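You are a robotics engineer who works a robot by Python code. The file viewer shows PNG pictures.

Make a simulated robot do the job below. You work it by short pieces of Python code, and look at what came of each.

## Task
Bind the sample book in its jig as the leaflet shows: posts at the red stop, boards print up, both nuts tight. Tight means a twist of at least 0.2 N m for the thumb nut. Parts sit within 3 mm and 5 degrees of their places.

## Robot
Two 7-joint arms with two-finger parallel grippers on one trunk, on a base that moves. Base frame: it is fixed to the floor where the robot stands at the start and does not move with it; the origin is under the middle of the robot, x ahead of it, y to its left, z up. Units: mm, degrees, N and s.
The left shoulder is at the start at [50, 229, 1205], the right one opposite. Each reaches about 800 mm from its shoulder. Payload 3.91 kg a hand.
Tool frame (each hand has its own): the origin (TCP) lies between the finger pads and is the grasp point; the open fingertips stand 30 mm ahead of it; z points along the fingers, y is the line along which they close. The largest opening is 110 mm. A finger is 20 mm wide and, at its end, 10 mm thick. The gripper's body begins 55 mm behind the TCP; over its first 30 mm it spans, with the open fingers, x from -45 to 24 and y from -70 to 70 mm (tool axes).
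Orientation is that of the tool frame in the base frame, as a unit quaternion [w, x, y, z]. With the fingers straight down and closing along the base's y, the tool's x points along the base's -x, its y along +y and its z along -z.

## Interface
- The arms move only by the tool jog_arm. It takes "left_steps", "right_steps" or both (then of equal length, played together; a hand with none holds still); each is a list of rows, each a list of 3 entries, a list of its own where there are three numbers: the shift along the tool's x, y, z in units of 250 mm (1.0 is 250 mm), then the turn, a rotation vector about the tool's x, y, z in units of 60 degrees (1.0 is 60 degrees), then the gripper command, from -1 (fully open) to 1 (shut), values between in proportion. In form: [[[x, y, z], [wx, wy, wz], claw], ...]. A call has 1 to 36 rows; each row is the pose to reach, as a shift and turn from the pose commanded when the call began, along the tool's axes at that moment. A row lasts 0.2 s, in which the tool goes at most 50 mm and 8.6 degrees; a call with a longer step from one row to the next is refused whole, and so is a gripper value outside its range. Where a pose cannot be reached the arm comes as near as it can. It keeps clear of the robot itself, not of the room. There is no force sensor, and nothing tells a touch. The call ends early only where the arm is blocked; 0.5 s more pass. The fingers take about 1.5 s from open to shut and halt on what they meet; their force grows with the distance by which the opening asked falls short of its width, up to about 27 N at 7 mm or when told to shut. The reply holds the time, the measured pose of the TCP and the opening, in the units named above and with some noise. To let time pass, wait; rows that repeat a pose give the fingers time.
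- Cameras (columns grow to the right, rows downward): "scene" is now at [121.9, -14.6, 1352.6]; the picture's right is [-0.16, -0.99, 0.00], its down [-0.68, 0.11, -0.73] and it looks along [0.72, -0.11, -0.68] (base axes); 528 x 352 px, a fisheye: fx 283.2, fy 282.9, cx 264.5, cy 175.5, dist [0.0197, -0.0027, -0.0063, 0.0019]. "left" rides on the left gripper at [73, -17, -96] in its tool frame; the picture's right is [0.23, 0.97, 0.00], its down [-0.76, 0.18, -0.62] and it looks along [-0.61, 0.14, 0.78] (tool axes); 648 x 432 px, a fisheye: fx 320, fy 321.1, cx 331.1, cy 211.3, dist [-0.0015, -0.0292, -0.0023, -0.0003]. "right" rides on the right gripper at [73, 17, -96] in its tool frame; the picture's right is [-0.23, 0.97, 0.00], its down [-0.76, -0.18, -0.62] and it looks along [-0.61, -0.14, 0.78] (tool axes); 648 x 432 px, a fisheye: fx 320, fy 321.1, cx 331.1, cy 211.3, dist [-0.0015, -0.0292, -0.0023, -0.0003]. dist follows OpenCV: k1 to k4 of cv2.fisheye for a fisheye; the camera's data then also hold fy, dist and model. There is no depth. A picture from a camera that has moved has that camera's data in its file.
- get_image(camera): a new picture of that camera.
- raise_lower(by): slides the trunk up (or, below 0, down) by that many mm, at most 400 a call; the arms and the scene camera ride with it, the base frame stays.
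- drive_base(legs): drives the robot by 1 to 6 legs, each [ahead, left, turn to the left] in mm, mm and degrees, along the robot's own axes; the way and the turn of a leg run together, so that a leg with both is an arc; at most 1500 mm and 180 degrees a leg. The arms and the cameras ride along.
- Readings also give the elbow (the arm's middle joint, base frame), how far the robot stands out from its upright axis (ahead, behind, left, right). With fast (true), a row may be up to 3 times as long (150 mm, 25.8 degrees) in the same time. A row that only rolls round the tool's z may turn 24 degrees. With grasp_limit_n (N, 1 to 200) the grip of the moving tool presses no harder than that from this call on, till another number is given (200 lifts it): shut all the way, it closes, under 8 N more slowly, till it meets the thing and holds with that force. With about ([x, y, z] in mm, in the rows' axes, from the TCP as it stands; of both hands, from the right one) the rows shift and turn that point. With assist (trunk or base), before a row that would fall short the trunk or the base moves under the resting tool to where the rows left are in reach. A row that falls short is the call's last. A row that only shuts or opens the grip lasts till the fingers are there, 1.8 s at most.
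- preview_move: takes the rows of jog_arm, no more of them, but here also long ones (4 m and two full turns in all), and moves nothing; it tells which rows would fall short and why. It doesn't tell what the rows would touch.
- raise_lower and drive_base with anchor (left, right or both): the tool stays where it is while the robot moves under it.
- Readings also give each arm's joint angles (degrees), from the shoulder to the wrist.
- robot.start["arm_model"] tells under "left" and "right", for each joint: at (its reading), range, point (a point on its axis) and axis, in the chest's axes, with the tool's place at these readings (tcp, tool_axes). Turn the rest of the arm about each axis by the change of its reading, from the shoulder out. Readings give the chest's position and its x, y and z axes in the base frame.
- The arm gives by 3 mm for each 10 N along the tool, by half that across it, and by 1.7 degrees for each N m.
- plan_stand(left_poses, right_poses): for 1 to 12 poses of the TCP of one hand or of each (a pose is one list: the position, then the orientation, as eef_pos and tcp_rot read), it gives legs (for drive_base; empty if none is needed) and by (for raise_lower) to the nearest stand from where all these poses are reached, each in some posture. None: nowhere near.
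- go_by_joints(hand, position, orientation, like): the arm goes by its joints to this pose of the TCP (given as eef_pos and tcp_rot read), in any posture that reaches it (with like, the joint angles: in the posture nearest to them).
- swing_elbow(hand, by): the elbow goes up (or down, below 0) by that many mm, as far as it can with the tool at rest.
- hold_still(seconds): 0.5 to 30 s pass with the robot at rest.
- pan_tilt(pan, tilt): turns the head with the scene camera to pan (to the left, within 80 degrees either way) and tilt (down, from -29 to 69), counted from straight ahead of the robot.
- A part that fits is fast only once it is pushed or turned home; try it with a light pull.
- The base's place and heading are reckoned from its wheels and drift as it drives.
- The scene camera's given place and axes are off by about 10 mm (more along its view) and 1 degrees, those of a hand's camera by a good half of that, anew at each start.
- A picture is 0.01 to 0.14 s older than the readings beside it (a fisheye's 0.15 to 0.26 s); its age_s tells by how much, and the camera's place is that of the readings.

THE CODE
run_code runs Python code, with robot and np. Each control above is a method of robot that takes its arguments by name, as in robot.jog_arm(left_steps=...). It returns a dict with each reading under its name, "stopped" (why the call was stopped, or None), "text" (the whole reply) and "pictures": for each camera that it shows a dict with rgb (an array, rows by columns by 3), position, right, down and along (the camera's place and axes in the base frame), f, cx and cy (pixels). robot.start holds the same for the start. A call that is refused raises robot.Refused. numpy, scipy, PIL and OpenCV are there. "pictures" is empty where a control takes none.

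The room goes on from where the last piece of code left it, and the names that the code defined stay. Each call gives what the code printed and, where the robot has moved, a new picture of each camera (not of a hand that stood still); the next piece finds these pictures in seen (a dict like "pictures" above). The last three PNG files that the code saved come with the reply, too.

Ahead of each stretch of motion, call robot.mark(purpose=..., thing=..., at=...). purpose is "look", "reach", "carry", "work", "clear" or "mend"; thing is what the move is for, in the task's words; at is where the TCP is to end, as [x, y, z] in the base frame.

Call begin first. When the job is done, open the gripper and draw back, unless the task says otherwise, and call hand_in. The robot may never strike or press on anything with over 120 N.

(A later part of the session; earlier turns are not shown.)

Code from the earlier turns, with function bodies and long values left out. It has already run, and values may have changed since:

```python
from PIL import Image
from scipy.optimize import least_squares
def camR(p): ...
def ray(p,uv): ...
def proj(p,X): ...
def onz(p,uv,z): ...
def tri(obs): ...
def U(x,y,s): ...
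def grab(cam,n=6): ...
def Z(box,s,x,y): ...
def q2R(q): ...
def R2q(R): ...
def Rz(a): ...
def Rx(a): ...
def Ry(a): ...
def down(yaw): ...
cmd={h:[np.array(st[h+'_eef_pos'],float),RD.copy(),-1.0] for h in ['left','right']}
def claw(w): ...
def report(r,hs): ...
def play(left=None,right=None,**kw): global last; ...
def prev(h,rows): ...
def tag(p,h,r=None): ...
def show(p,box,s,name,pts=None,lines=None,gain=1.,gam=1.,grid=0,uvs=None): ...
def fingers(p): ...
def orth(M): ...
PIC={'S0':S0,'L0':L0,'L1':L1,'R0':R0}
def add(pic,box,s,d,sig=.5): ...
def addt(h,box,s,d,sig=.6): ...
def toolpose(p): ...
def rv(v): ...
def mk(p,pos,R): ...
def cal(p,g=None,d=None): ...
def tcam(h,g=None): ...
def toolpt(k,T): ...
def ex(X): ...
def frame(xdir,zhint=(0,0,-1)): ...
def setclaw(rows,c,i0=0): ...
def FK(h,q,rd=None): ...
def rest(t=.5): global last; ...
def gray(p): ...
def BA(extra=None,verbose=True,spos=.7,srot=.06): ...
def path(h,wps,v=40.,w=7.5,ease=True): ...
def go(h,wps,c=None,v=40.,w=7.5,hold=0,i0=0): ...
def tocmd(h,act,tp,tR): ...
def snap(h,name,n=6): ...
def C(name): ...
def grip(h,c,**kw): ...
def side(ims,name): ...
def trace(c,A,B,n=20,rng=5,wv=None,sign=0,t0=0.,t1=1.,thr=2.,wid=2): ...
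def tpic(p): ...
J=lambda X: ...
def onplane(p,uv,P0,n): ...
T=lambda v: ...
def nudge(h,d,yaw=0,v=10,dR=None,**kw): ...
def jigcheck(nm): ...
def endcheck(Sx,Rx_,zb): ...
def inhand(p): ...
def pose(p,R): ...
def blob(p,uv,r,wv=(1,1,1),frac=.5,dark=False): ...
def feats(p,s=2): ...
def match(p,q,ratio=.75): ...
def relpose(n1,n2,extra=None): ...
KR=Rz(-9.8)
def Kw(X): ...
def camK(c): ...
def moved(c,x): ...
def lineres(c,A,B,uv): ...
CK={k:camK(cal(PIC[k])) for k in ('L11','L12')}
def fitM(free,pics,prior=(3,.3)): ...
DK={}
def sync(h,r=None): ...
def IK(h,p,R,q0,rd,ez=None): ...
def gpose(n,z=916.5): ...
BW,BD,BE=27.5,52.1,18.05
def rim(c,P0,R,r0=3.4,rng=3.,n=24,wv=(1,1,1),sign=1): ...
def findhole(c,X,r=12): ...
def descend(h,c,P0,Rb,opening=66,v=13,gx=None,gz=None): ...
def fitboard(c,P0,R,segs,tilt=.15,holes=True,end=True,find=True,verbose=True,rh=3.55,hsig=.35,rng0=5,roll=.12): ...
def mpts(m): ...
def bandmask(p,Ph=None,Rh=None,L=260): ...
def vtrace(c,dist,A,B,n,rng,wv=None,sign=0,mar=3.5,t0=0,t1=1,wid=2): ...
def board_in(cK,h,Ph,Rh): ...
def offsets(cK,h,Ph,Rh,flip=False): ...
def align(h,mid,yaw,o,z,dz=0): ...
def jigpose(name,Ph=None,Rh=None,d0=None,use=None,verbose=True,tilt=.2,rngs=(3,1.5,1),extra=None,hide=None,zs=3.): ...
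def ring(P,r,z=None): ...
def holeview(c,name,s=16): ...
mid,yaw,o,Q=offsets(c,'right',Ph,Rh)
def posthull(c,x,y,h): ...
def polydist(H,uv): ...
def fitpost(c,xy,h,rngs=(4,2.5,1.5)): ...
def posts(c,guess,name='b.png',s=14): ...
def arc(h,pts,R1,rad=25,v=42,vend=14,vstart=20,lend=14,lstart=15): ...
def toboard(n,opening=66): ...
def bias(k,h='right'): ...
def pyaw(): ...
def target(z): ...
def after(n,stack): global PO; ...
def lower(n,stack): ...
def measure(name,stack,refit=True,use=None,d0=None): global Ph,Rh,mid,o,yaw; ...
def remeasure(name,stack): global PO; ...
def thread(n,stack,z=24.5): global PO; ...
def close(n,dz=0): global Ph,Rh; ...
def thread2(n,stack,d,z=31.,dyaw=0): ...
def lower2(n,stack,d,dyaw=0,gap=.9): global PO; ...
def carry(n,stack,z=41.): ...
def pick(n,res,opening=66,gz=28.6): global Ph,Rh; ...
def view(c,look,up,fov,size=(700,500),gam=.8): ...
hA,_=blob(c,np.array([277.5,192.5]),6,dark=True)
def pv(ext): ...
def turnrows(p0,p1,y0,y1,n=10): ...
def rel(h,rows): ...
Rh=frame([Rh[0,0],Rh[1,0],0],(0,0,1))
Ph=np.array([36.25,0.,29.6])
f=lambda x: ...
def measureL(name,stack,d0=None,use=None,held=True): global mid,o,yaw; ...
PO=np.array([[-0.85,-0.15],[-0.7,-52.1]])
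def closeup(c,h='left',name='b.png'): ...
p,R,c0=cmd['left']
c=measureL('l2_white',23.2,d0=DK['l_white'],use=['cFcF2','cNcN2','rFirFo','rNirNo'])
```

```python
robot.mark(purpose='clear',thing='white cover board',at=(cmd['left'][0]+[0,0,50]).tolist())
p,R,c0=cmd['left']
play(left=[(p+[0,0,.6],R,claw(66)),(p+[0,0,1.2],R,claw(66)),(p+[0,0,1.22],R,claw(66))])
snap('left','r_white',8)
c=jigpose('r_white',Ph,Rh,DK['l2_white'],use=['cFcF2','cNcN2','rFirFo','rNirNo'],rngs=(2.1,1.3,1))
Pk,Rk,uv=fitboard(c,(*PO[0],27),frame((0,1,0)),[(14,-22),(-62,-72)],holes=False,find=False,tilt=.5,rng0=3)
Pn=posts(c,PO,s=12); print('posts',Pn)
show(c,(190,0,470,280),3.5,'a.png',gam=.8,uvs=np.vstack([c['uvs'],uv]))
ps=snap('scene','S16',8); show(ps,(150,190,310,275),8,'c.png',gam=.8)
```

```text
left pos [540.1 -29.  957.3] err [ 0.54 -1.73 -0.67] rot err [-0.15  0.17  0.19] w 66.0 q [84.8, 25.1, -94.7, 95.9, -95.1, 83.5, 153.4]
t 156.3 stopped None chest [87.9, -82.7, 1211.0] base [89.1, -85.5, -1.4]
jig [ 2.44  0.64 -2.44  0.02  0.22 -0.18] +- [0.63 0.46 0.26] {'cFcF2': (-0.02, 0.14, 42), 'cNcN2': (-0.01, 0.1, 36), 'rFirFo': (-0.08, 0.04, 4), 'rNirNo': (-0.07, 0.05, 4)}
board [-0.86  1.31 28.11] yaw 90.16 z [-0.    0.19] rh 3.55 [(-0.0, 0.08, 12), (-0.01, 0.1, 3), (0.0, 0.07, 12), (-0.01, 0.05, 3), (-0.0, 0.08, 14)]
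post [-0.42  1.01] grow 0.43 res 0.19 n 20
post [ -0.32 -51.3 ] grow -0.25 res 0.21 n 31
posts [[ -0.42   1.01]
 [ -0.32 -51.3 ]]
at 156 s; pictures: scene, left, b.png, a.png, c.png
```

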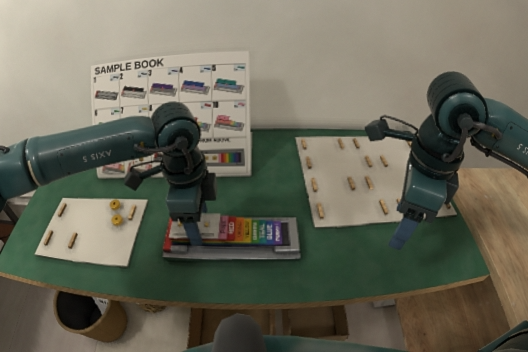

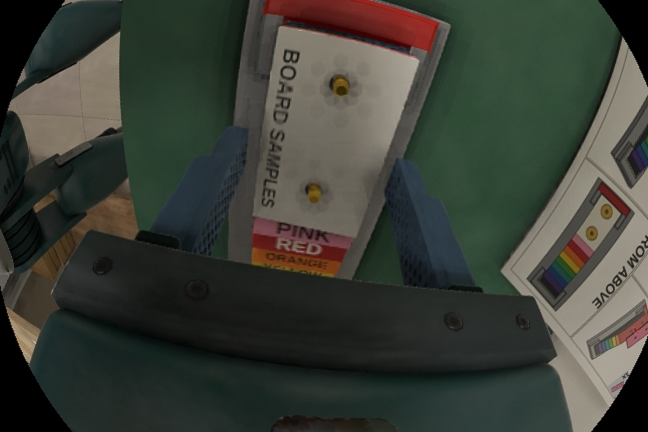

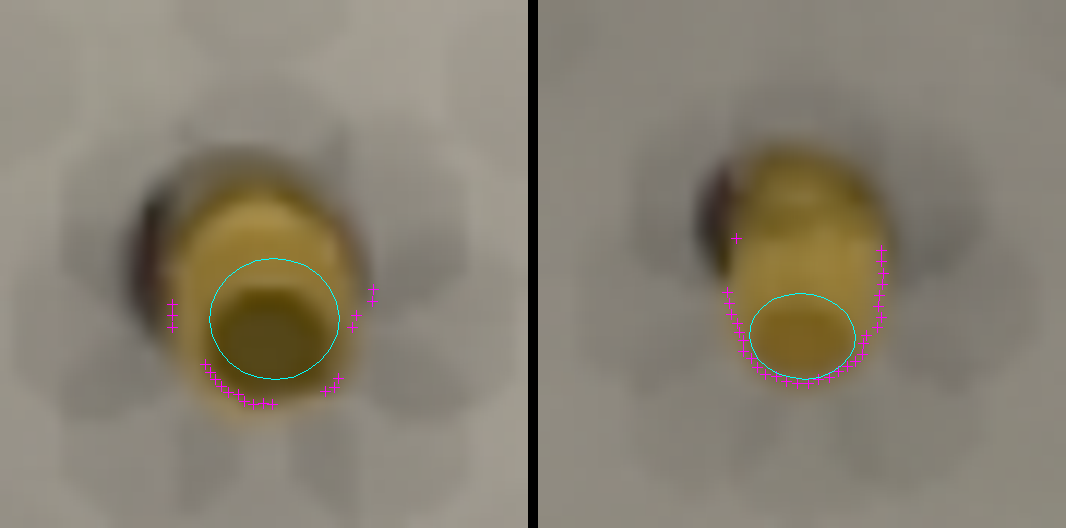

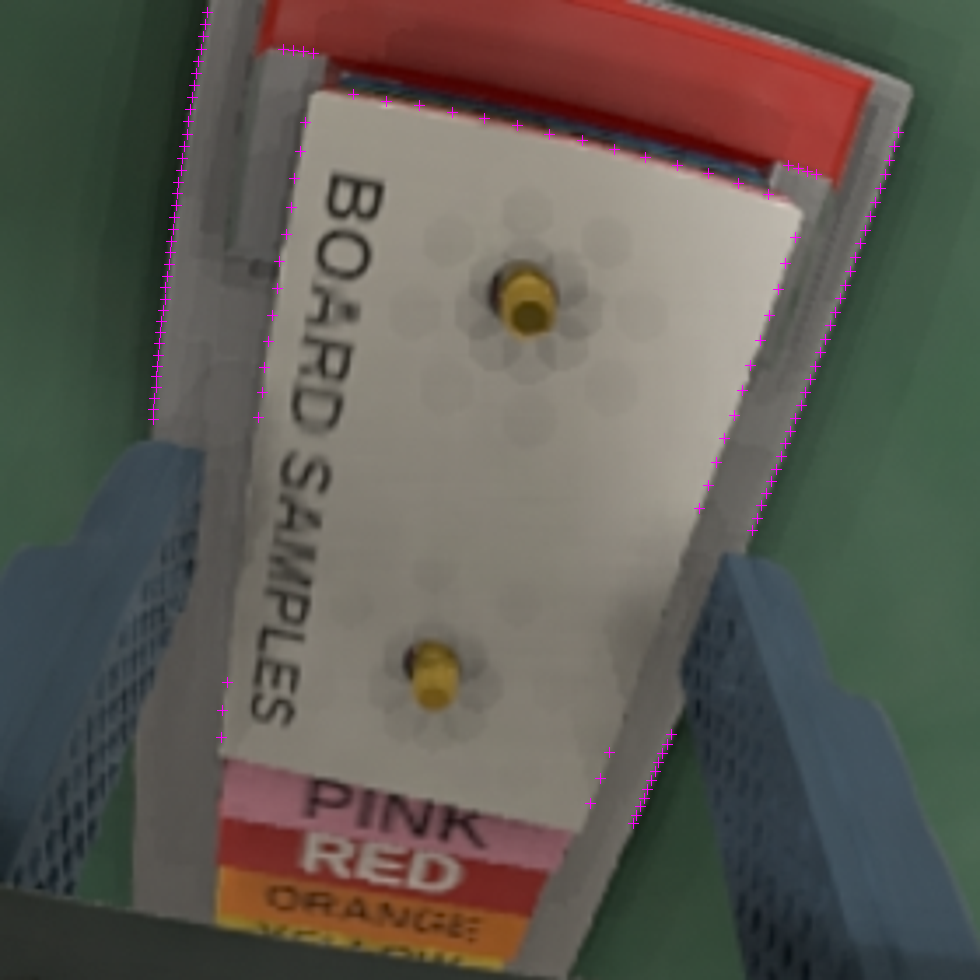

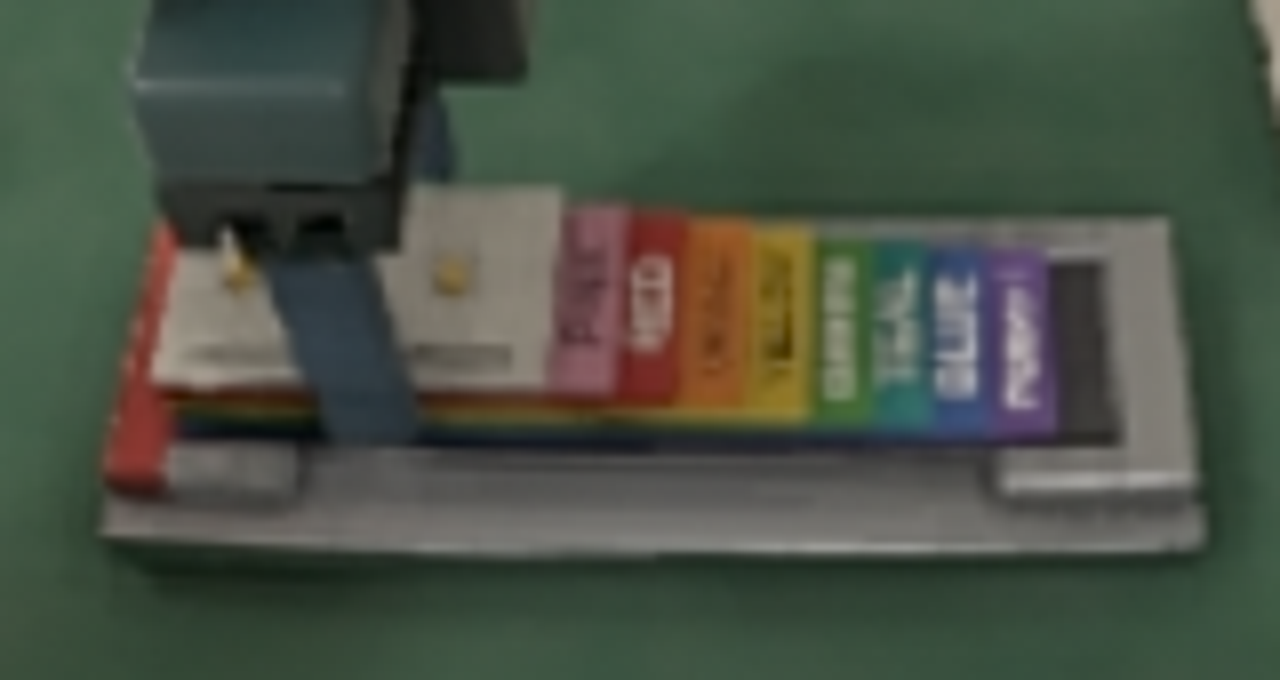

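```python
def stripz(c,z0,y0,y1,n=6,rng=2.5,wv=None):
    E=[trace(c,(s*27.5-.8,y0,z0),(s*27.5-.8,y1,z0),n,rng,wv,wid=1) for s in (-1,1)]
    if min(len(e) for e in E)<2: return None,E
    def w(z): 
        a,b=[np.median(onz(c,e,z)[:,0]) for e in E]; return b-a,(a+b)/2
    zs=np.linspace(z0-8,z0+8,33); ws=np.array([w(z)[0] for z in zs]); z=np.interp(55,ws[::-1],zs[::-1]); return (round(z,2),round(w(z)[1],2)),E
for nm in ('t_white','l_white','l2_white','r_white'):
    cc=moved(CK[nm],DK[nm]); out=[]; EE=[]
    for lab,z0,y0,y1 in (('white',27.5 if nm!='t_white' else 32,14,-20),('white2',27.5 if nm!='t_white' else 32,-66,-73),('pink',23.4,-81,-88),('red',20.4,-96,-104),('orange',17.4,-112,-120),('yellow',14.4,-128,-134)):
        r_,E=stripz(cc,z0,y0,y1); out.append((lab,r_)); EE+= [e for e in E if len(e)]
    print(nm,out)
show(cc,(225,170,385,280),8,'a.png',gam=.8,uvs=np.vstack(EE))
```

```text
t_white [('white', (np.float64(31.95), np.float64(-0.93))), ('white2', (np.float64(31.92), np.float64(-0.81))), ('pink', (np.float64(25.57), np.float64(-1.01))), ('red', (np.float64(20.0), np.float64(-0.92))), ('orange', (np.float64(18.36), np.float64(-0.64))), ('yellow', (np.float64(13.25), np.float64(-0.97)))]
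l_white [('white', None), ('white2', None), ('pink', (np.float64(22.5), np.float64(-0.3))), ('red', (np.float64(20.06), np.float64(-0.92))), ('orange', (np.float64(17.93), np.float64(-0.5))), ('yellow', (np.float64(13.99), np.float64(-1.37)))]
l2_white [('white', (np.float64(27.47), np.float64(-1.16))), ('white2', (np.float64(27.75), np.float64(-0.98))), ('pink', (np.float64(23.52), np.float64(-0.47))), ('red', (np.float64(19.69), np.float64(-0.87))), ('orange', (np.float64(17.93), np.float64(-0.6))), ('yellow', (np.float64(12.43), np.float64(-0.81)))]
r_white [('white', (np.float64(28.19), np.float64(-0.88))), ('white2', (np.float64(28.09), np.float64(-0.66))), ('pink', (np.float64(22.98), np.float64(-0.34))), ('red', (np.float64(19.84), np.float64(-0.86))), ('orange', (np.float64(18.31), np.float64(-0.55))), ('yellow', (np.float64(12.39), np.float64(-0.79)))]
at 156 s; pictures: a.png
```

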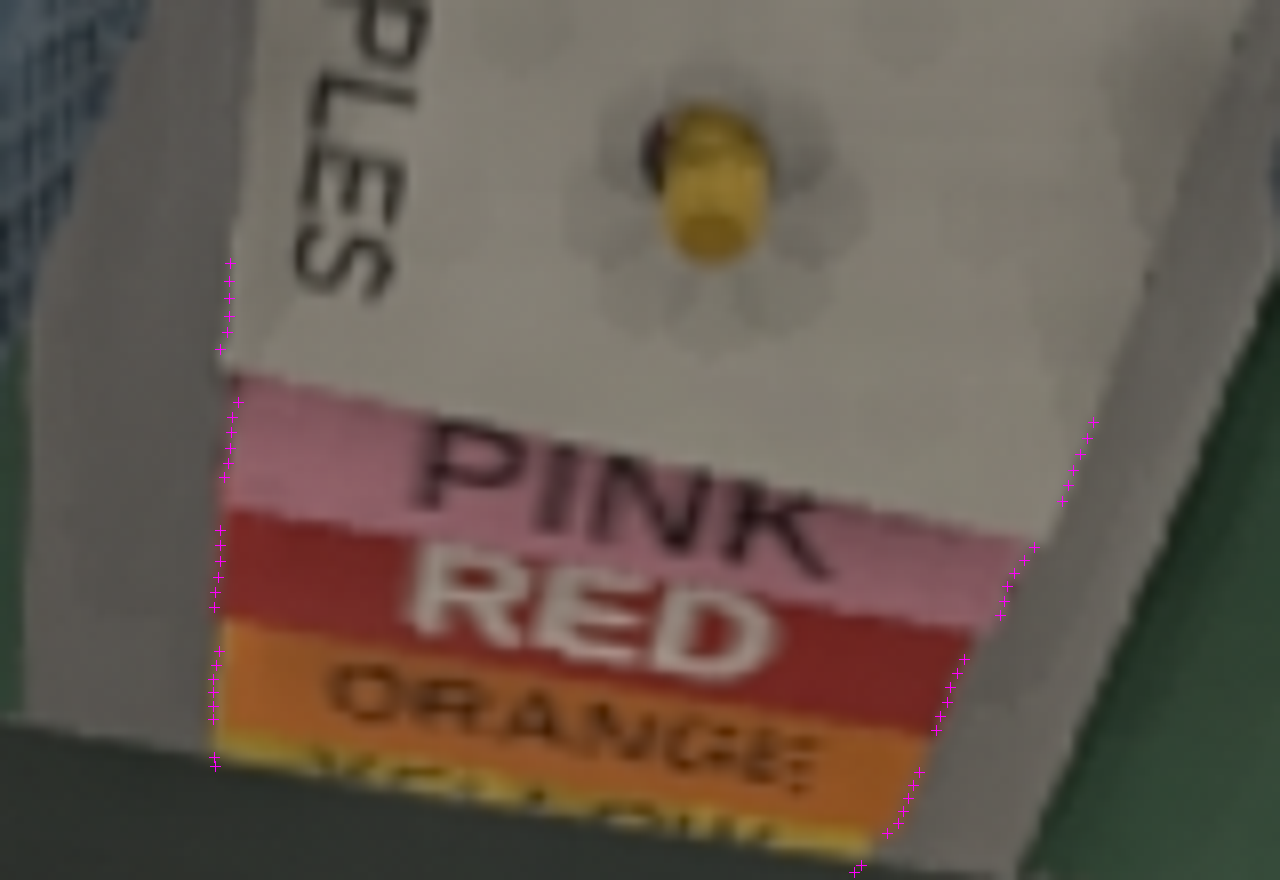

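```python
def fitcover(c,P0,R,L=76.,segs=((14,-24),(-62,-73)),sl=1.,verbose=True):
    P0=np.array(P0,float); R=R.copy()
    for rng in (3,2,1.5):
        Bp=lambda v:P0+R@np.array(v,float); E=[]
        for s in (-1,1):
            for x0,x1 in segs:
                e=trace(c,Bp((x0,s*BW,0)),Bp((x1,s*BW,0)),max(3,int(abs(x1-x0)/2)),rng,(1,1,1))
                if len(e): E.append((1,s*BW,e))
        E.append((0,BE,trace(c,Bp((BE,-24,0)),Bp((BE,24,0)),20,rng,(0,1,.5))))
        E.append((0,None,trace(c,Bp((-L,-25,0)),Bp((-L,25,0)),20,rng,(0,1,0))))
        def f(x,det=False):
            p=P0+x[:3]; Q=rv(x[3:6])@R; o=[]
            for ax,val,e in E: o.append((((onplane(c,e,p,Q[:,2])-p)@Q)[:,ax]-(val if val is not None else -x[6]))/.1)
            if det: return [(round(a.mean()*.1,2),round(a.std()*.1,2),len(a)) for a in o]
            o.append([(x[6]-LW)/sl]); return np.concatenate(o)
        s=least_squares(f,np.r_[np.zeros(6),L],loss='cauchy',f_scale=1.5); det=f(s.x,True)
        P0=P0+s.x[:3]; R=rv(s.x[3:6])@R; L=s.x[6]
    if verbose: print('cover',P0,'far',P0-R[:,0]*52,'yaw %.2f'%np.degrees(np.arctan2(R[1,0],R[0,0])),'n',np.degrees(R[:2,2]*np.sign(R[2,2])),'L %.2f'%L,np.array(det)[:,:2].ravel())
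    return P0,R,np.vstack([e for _,_,e in E])
LW=76.
for nm in ('g2_white','c_white','u_white'): fitcover(tpic(PIC[nm]),(36.3,0,29.8),np.eye(3))
for nm,P in (('t_white',(-.9,-1,32)),('l_white',(.5,-.6,28)),('l2_white',(-1.1,.6,27.6)),('r_white',(-.9,1.2,28))):
    cc=moved(CK[nm],DK[nm]); print(nm); a,b,uv=fitcover(cc,P,frame((0,1,0)))
show(cc,(230,10,440,250),4.5,'a.png',gam=.8,uvs=uv)
```

```text
cover [36.35 -1.16 29.9 ] far [-15.65  -1.2   30.34] yaw 0.05 n [ 0.48 -0.13] L 76.31 [ 0.01  0.07 -0.01  0.08  0.    0.04 -0.01  0.06  0.    0.05 -0.    0.07]
cover [36.09  0.02 29.89] far [-15.91   0.05  30.29] yaw -0.03 n [ 0.44 -0.01] L 76.26 [ 0.01  0.06 -0.01  0.07 -0.    0.05 -0.02  0.07  0.    0.06  0.    0.07]
cover [36.38 -0.07 29.36] far [-15.61  -0.    29.95] yaw -0.07 n [ 0.65 -0.08] L 76.38 [-0.    0.06 -0.01  0.09 -0.    0.05 -0.03  0.09 -0.01  0.1   0.    0.08]
t_white
cover [-0.93 -0.64 32.15] far [ -0.83 -52.64  32.1 ] yaw 90.12 n [ 0.55 -0.05] L 76.27 [ 0.02  0.12 -0.1   0.16  0.    0.07  0.05  0.11  0.    0.06 -0.    0.08]
l_white
cover [ 0.45 -0.24 28.36] far [  0.46 -52.24  28.56] yaw 90.01 n [0.66 0.21] L 75.78 [ 0.07  0.15 -0.04  0.17 -0.    0.07  0.04  0.1   0.    0.05 -0.01  0.08]
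l2_white
cover [-1.14  1.17 27.66] far [ -1.01 -50.83  27.81] yaw 90.15 n [0.35 0.17] L 76.35 [ 0.02  0.12 -0.1   0.15 -0.    0.06  0.03  0.1  -0.    0.06 -0.    0.08]
r_white
cover [-1.18  1.15 27.75] far [ -1.   -50.85  27.54] yaw 90.20 n [-3.23 -0.24] L 76.91 [ 0.    0.08 -0.08  0.12 -0.    0.06  0.    0.05 -0.    0.11  0.    0.06]
at 156 s; pictures: a.png
```

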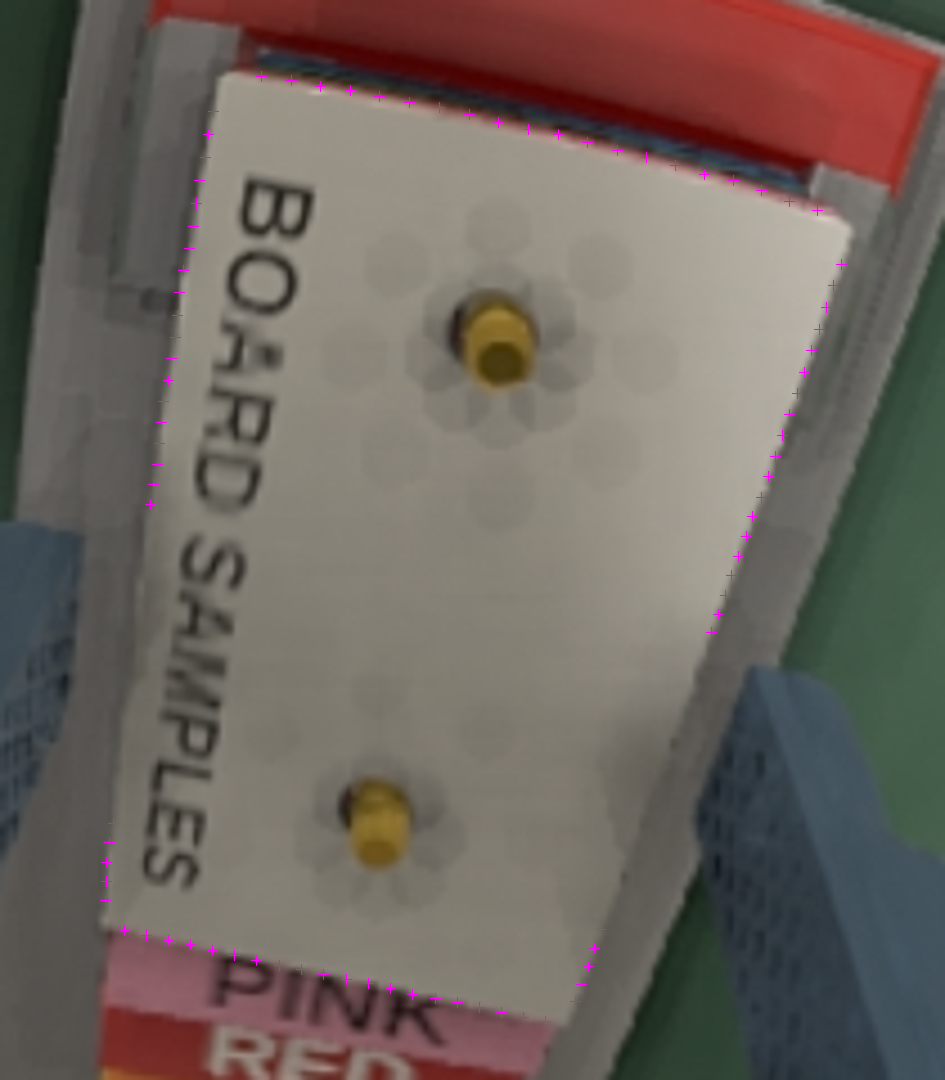

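```python
cc=moved(CK['r_white'],DK['r_white']); _,_,o_,Qt=board_in(cc,'left',np.zeros(3),np.eye(3)); tipn=o_+Qt@np.array([0,-33,32.9]); print('tcp',o_,'near tip',tipn,'far tip',o_+Qt@np.array([0,33,32.9]))
dx=(-27.45)-tipn[0]; dz=24.3-tipn[2]; print(dx,dz)
p,R,c0=cmd['left']
robot.mark(purpose='mend',thing='white cover board',at=(p+KR@[dx,0,dz]).tolist())
play(left=[(p+KR@np.array([x,0,dz]),R,c0) for x in (2,dx-2.2,dx-1.4,dx-.7,dx,dx+.01)])
snap('left','r2_white',8)
cc=jigpose('r2_white',Ph,Rh,DK['r_white'],use=['cFcF2','cNcN2','rFirFo','rNirNo'],rngs=(2.1,1.3,1))
_,_,o_,Qt=board_in(cc,'left',np.zeros(3),np.eye(3)); print('near tip',o_+Qt@np.array([0,-33,32.9]))
a,b,uv=fitcover(cc,(-.5,1,27),frame((0,1,0)),segs=((14,-20),(-64,-73)))
show(cc,(220,10,440,250),4.5,'a.png',gam=.8,uvs=uv)
```

```text
tcp [ -0.62 -36.63  56.29] near tip [-33.92 -36.93  23.69] far tip [ 32.08 -36.68  23.09]
6.470377710211611 0.6086864967614964
left pos [545.6 -31.1 958.1] err [-0.34 -2.73 -0.48] rot err [-0.15  0.17  0.19] w 66.0 q [84.9, 24.5, -94.6, 94.3, -94.9, 83.6, 152.3]
t 157.6 stopped None chest [87.9, -82.7, 1211.0] base [89.1, -85.5, -1.4]
jig [ 2.62  1.76 -2.48 -0.01  0.22 -0.23] +- [0.64 0.47 0.26] {'cFcF2': (0.03, 0.15, 49), 'cNcN2': (0.01, 0.11, 35), 'rFirFo': (-0.1, 0.04, 4), 'rNirNo': (-0.08, 0.03, 4)}
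near tip [-28.01 -36.94  24.48]
cover [-0.72  1.11 27.79] far [ -0.43 -50.89  27.46] yaw 90.32 n [-1.72 -0.37] L 76.91 [ 0.01  0.14 -0.06  0.12  0.    0.07 -0.05  0.1   0.    0.06  0.01  0.08]
at 158 s; pictures: scene, left, a.png
```

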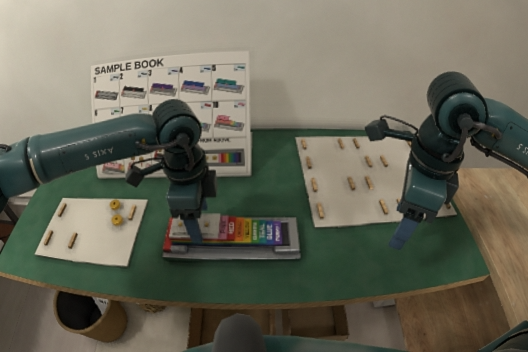

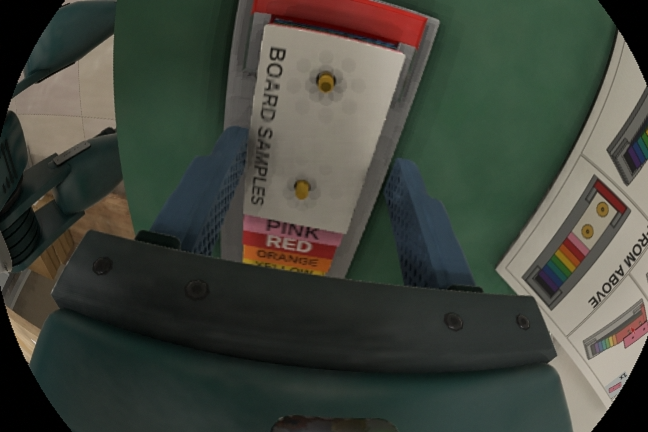

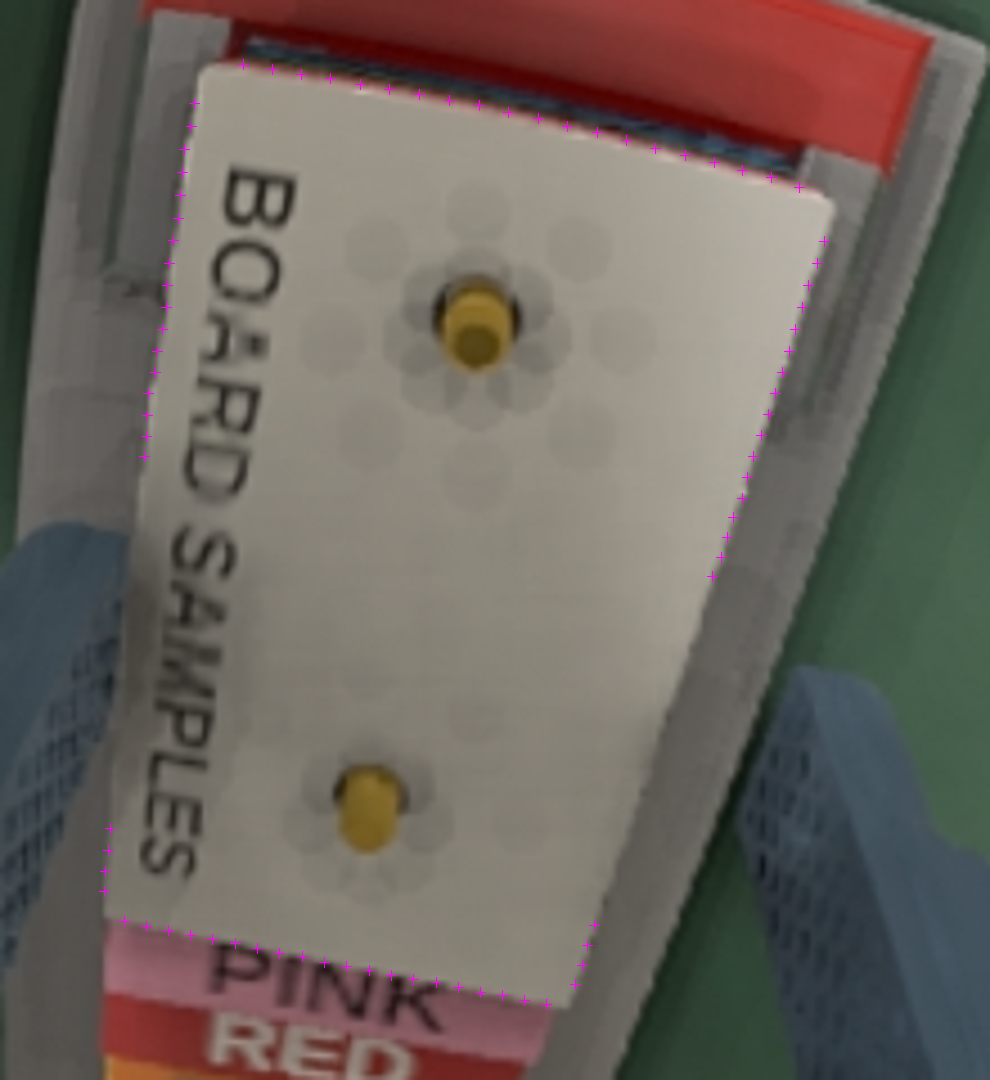

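```python
ims=[]
for hh,xy in zip((a,a-b[:,0]*52),PO):
    u=proj(cc,np.array([*xy,31.])); ims.append(show(cc,(u[0]-20,u[1]-20,u[0]+20,u[1]+20),15,None,gam=.6,lines=[ring(hh,3.7),ring(np.array([*hh[:2],35.1]),2.0),ring(np.array([*hh[:2],34.1]),2.95)]))
side(ims,'b.png')
u=proj(cc,np.array([*PO[0],35.1])); uv1,dd=blob(cc,u,6.5,dark=True); print(onz(cc,uv1[None],35.1),dd)
```

```text
[[-0.4   0.05 35.1 ]] 9.869286963719311
at 158 s; pictures: b.png
```

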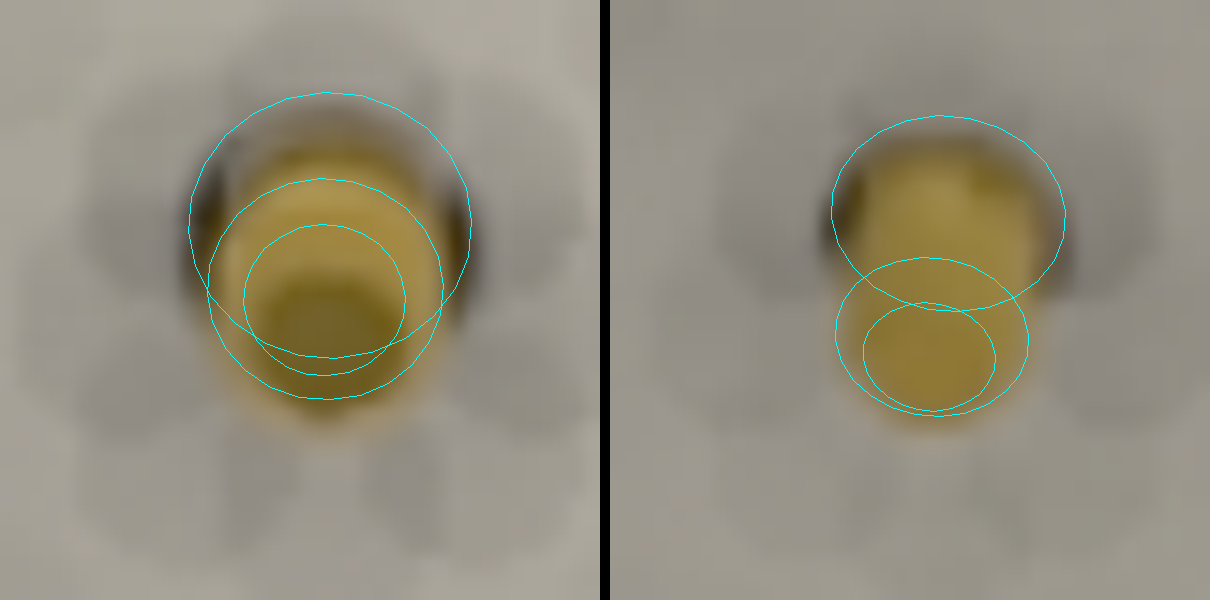

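```python
p,R,c0=cmd['left']
robot.mark(purpose='mend',thing='white cover board',at=(p+KR@[.8,-2.6,0]).tolist())
play(left=[(p+KR@np.array([x,y,-.1]),R,c0) for x,y in ((.15,-.7),(.35,-1.4),(.55,-2.0),(.75,-2.6),(.75,-2.61))])
def look_cover(nm,prev):
    global cc,a,b
    snap('left',nm,8)
    cc=jigpose(nm,Ph,Rh,DK[prev],use=['cFcF2','cNcN2','rFirFo','rNirNo'],rngs=(2.1,1.3,1))
    _,_,o_,Qt=board_in(cc,'left',np.zeros(3),np.eye(3)); print('near tip',o_+Qt@np.array([0,-33,32.9]))
    a,b,uv=fitcover(cc,(-.5,.5,27),frame((0,1,0)),segs=((14,-20),(-64,-73)))
    show(cc,(220,10,440,250),4.5,'a.png',gam=.8,uvs=uv); ims=[]
    for hh,xy in zip((a,a-b[:,0]*52),PO):
        hh=hh-[0,.4,0]; u=proj(cc,np.array([*xy,31.])); ims.append(show(cc,(u[0]-20,u[1]-20,u[0]+20,u[1]+20),15,None,gam=.6,lines=[ring(hh,3.7),ring(np.array([*hh[:2],35.1]),2.0)]))
    side(ims,'b.png')
look_cover('r3_white','r2_white')
```

```text
left pos [545.6 -32.7 957.7] err [-0.64 -1.63 -0.78] rot err [-0.15  0.17  0.19] w 66.0 q [84.9, 24.2, -94.5, 94.1, -94.9, 83.6, 152.5]
t 158.7 stopped None chest [87.9, -82.7, 1211.0] base [89.1, -85.5, -1.4]
jig [ 2.71  1.79 -2.    0.01  0.23 -0.16] +- [0.64 0.47 0.26] {'cFcF2': (0.01, 0.13, 58), 'cNcN2': (-0.02, 0.09, 36), 'rFirFo': (-0.06, 0.04, 4), 'rNirNo': (-0.08, 0.03, 4)}
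near tip [-27.51 -38.44  24.47]
cover [-0.    1.04 27.74] far [  0.25 -50.96  27.58] yaw 90.28 n [ 3.87 -0.15] L 76.58 [ 0.    0.12  0.01  0.05 -0.    0.05  0.01  0.05 -0.    0.07 -0.    0.12]
at 159 s; pictures: scene, a.png, b.png
```

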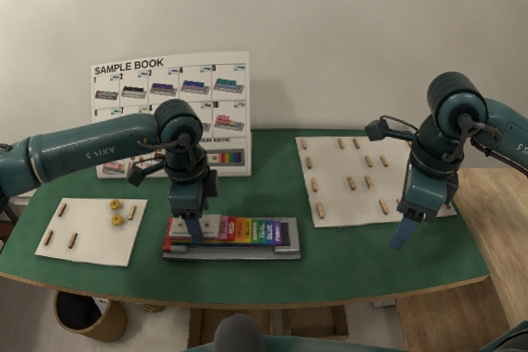

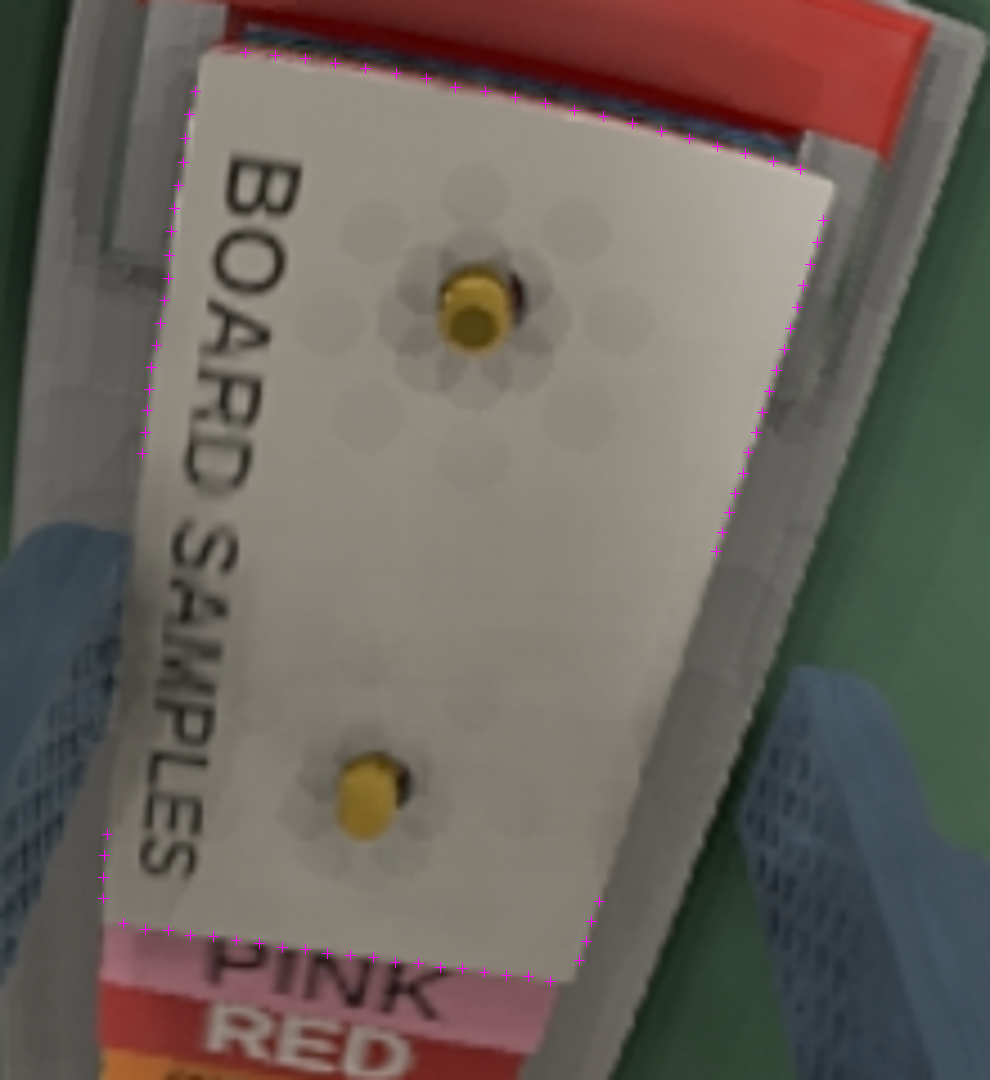

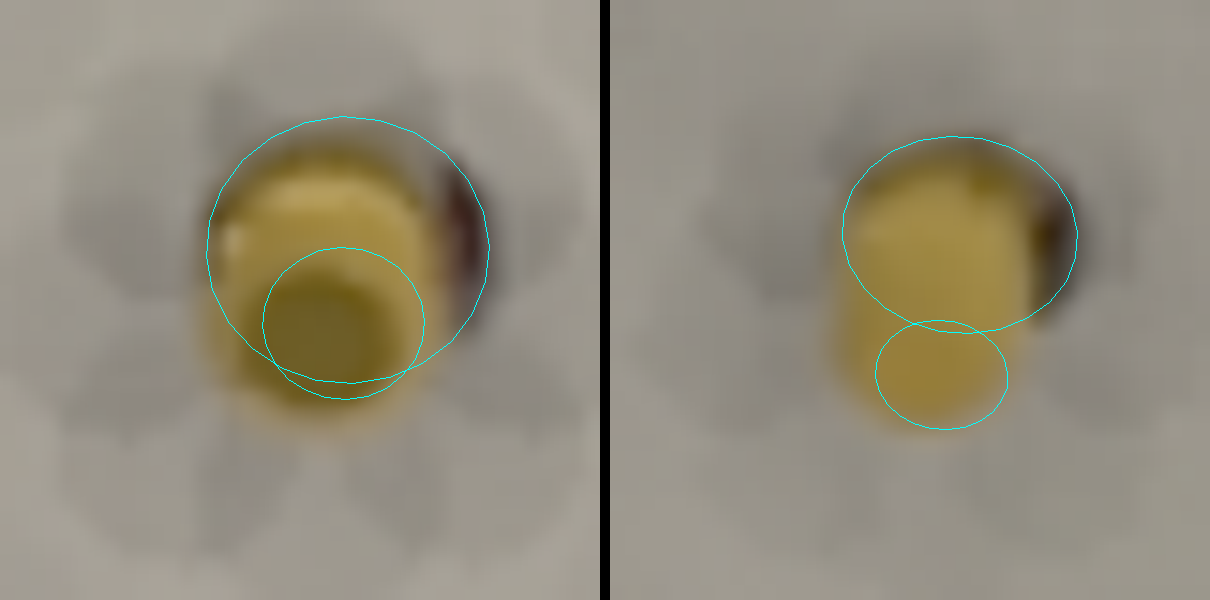

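```python
p,R,c0=cmd['left']; c30=claw(30)
robot.mark(purpose='mend',thing='white cover board',at=(p+KR@[-7,6,.6]).tolist())
W_=[(-2,0,.5,c0),(-3,3,5,c0),(-3.2,8,9,c0),(-3.4,10,9,c30),(-3.6,10,9,c30),(-4,9.5,8,c30),(-4.6,9,5.5,c30),(-5.2,8.5,3.4,c30),(-5.4,8.3,1.8,c30),(-5.8,7.9,.8,c30),(-6.3,7.4,.7,c30),(-6.8,6.9,.7,c30),(-7.2,6.5,.7,c30),(-7.2,6.5,.69,c30)]
play(left=[(p+KR@np.array(w[:3]),R,w[3]) for w in W_])
snap('left','r4_white',8)
cc=jigpose('r4_white',None,None,DK['r3_white'],use=['cFcF2','cNcN2','rFirFo','rNirNo'],rngs=(2.1,1.3,1),hide=28)
_,_,o_,Qt=board_in(cc,'left',np.zeros(3),np.eye(3)); print('tips',o_+Qt@np.array([0,0,32.9]))
a,b,uv=fitcover(cc,(-.5,.5,26.5),frame((0,1,0)),segs=((14,-10),))
show(cc,(220,10,460,250),4.2,'a.png',gam=.8,uvs=uv)
```

```text
left pos [542.2 -23.7 960.9] err [ 1.95 -0.26  1.73] rot err [0.34 0.13 0.19] w 29.9 q [85.0, 25.6, -94.7, 96.0, -95.2, 84.0, 153.0]
t 161.6 stopped None chest [87.9, -82.7, 1211.0] base [89.1, -85.5, -1.4]
jig [ 2.32  0.19 -4.19  0.01  0.23 -0.24] +- [0.64 0.49 0.26] {'cFcF2': (0.02, 0.17, 36), 'cNcN2': (0.02, 0.18, 47), 'rFirFo': (-0.06, 0.01, 4), 'rNirNo': (-0.07, 0.04, 4)}
tips [  0.05 -31.37  25.25]
cover [-1.09 -0.18 25.7 ] far [ -0.88 -52.18  25.35] yaw 90.23 n [ 0.45 -0.38] L 76.71 [-0.    0.07 -0.    0.04  0.    0.03  0.06  0.29]
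at 162 s; pictures: scene, left, a.png
```

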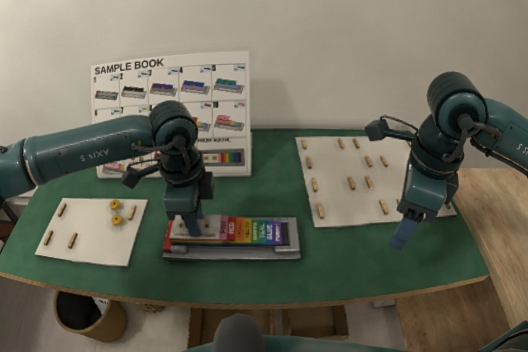

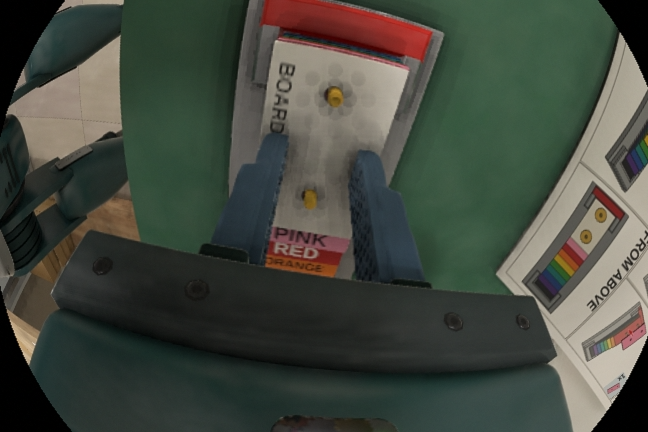

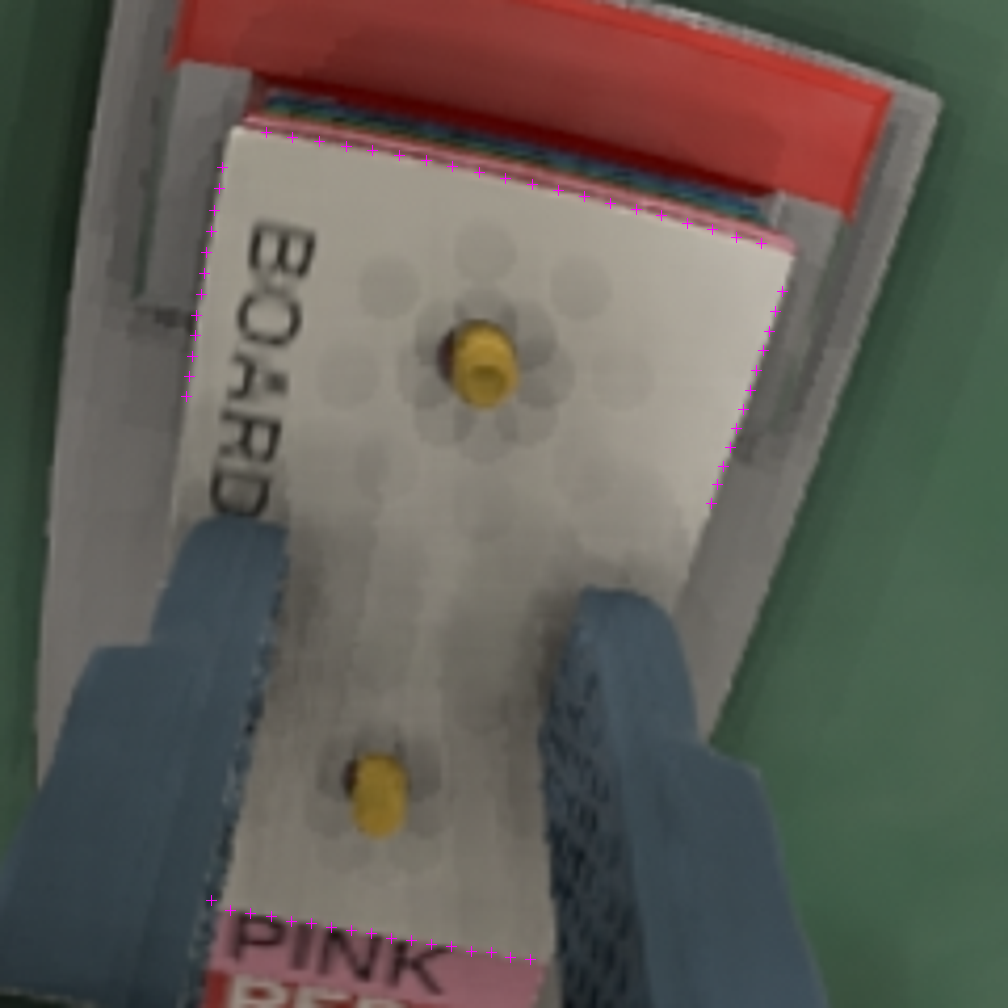

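```python
cL=cal(PIC['L20']); cS=cal(PIC['S15'])
for nm,uL,uS in (('nN',(322,130.5),(25+818/9,185+304/9)),('nF',(266.2,143.7),(25+797/9,185+166/9))):
    a_,_=blob(cL,np.array(uL),6,dark=True); b_,_=blob(cS,np.array(uS)-.5,3,dark=True); print(nm,a_,b_,tri([(cL,a_),(cS,b_)]))
print('cover hole',tri([(cL,hA),(cS,blob(cS,np.array((25+613/9-.5,185+235/9-.5)),3,dark=True)[0])]))
W=Image.new('RGB',(1400,900))
for i,(k,u) in enumerate((('L20',(295,135)),('L6',(185,145)),('L1',(210,20)),('S15',(115,212)),('S14',(211,172)),('L4',(100,15)))):
    cc_=cal(PIC[k]); d=np.ravel(ray(cc_,np.array([u],float))); W.paste(view(cc_,cc_['position']+d*300,[0,0,1],22 if k[0]=='L' else 9,size=(466,450),gam=.7),((i%3)*466,(i//3)*450))
W.save('a.png')
```

```text
nN [322.2  130.62] [115.44 218.54] (array([607.45, 167.54, 896.6 ]), [array([0. , 0.1]), array([0., 0.])])
nF [266.31 143.99] [113.37 203.05] (array([655.49, 181.65, 897.13]), [array([0. , 0.1]), array([0.1, 0. ])])
cover hole (array([649.26, 241.8 , 885.62]), [array([-0. ,  0.7]), array([0.3, 0.1])])
at 162 s; pictures: a.png
```

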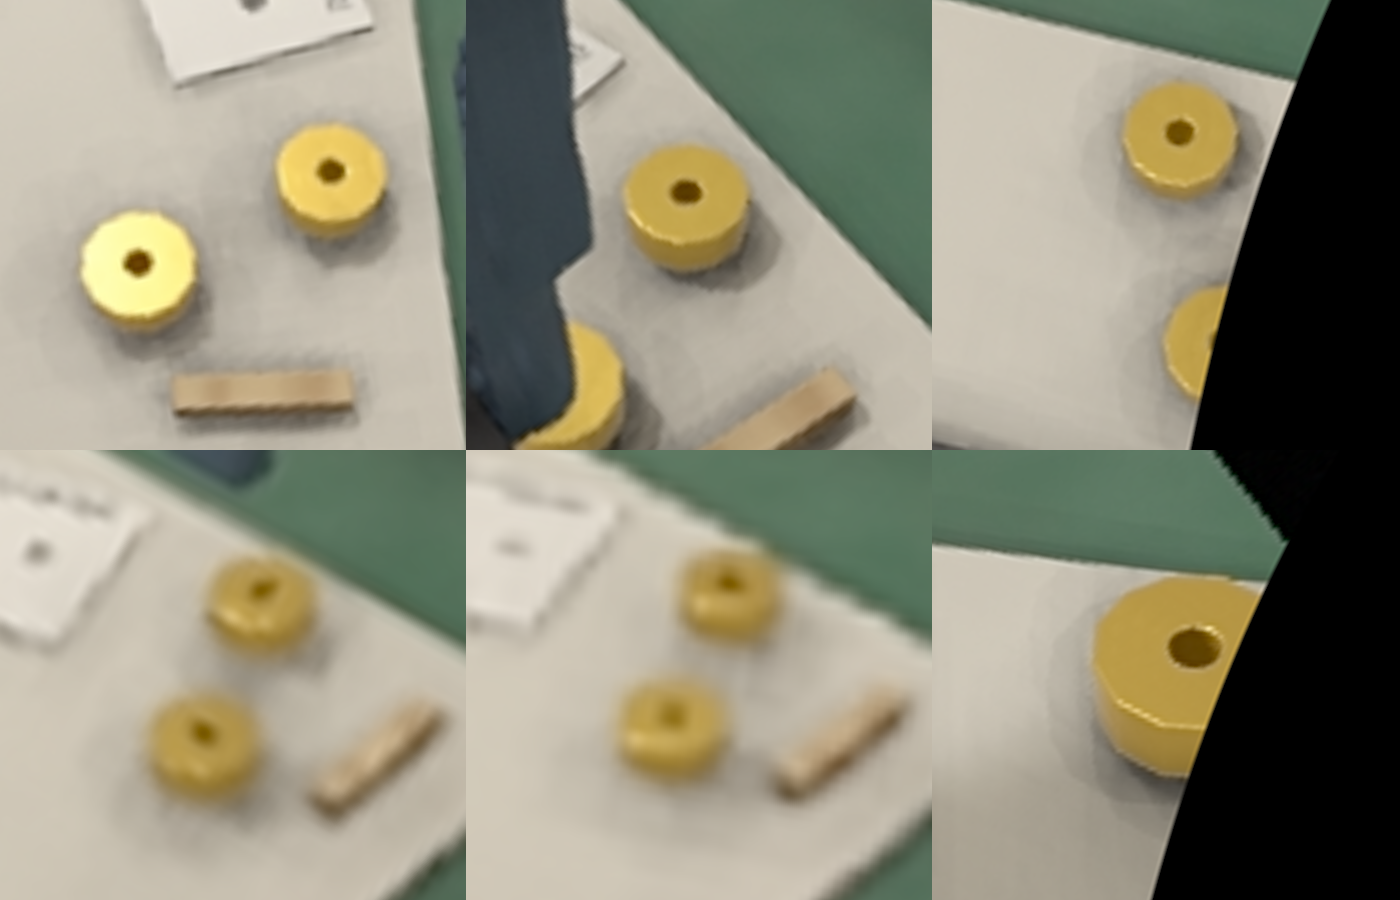

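```python
NN=np.array([607.45,167.5,896.6]); NF=np.array([655.5,181.7,896.8])
p,R,c0=cmd['left']; g=NN+[0,0,33+26]
robot.mark(purpose='reach',thing='thumb nut',at=(NN+[0,0,23]).tolist())
rows=go('left',arc('left',[[p[0],p[1],1003],[g[0],g[1],1003],g],R,rad=22,v=42,vend=10,lend=14),c=claw(40),i0=2)
rr=robot.preview_move(left_steps=rel('left',rows)); print(rr['text'][:200])
if 'every row' in rr['text']:
    play(left=rows); c=cal(snap('left','h_n1',8)); show(c,(200,60,440,260),4.5,'a.png',gam=.8,grid=20,pts=[NN,NF],lines=fingers(c))
    ps=snap('scene','S17',8); show(ps,(150,190,310,275),8,'c.png',gam=.8)
```

```text
every row is in reach
left pos [608.7 165.3 955.9] err [ 1.25 -2.2   0.3 ] rot err [0.26 0.22 0.19] w 40.1 q [84.1, 46.7, -93.3, 87.0, -93.6, 82.4, 122.8]
t 164.3 stopped None chest [87.7, -83.2, 1210.6] base [89.1, -85.5, -1.4]
at 164 s; pictures: scene, left, a.png, c.png
```

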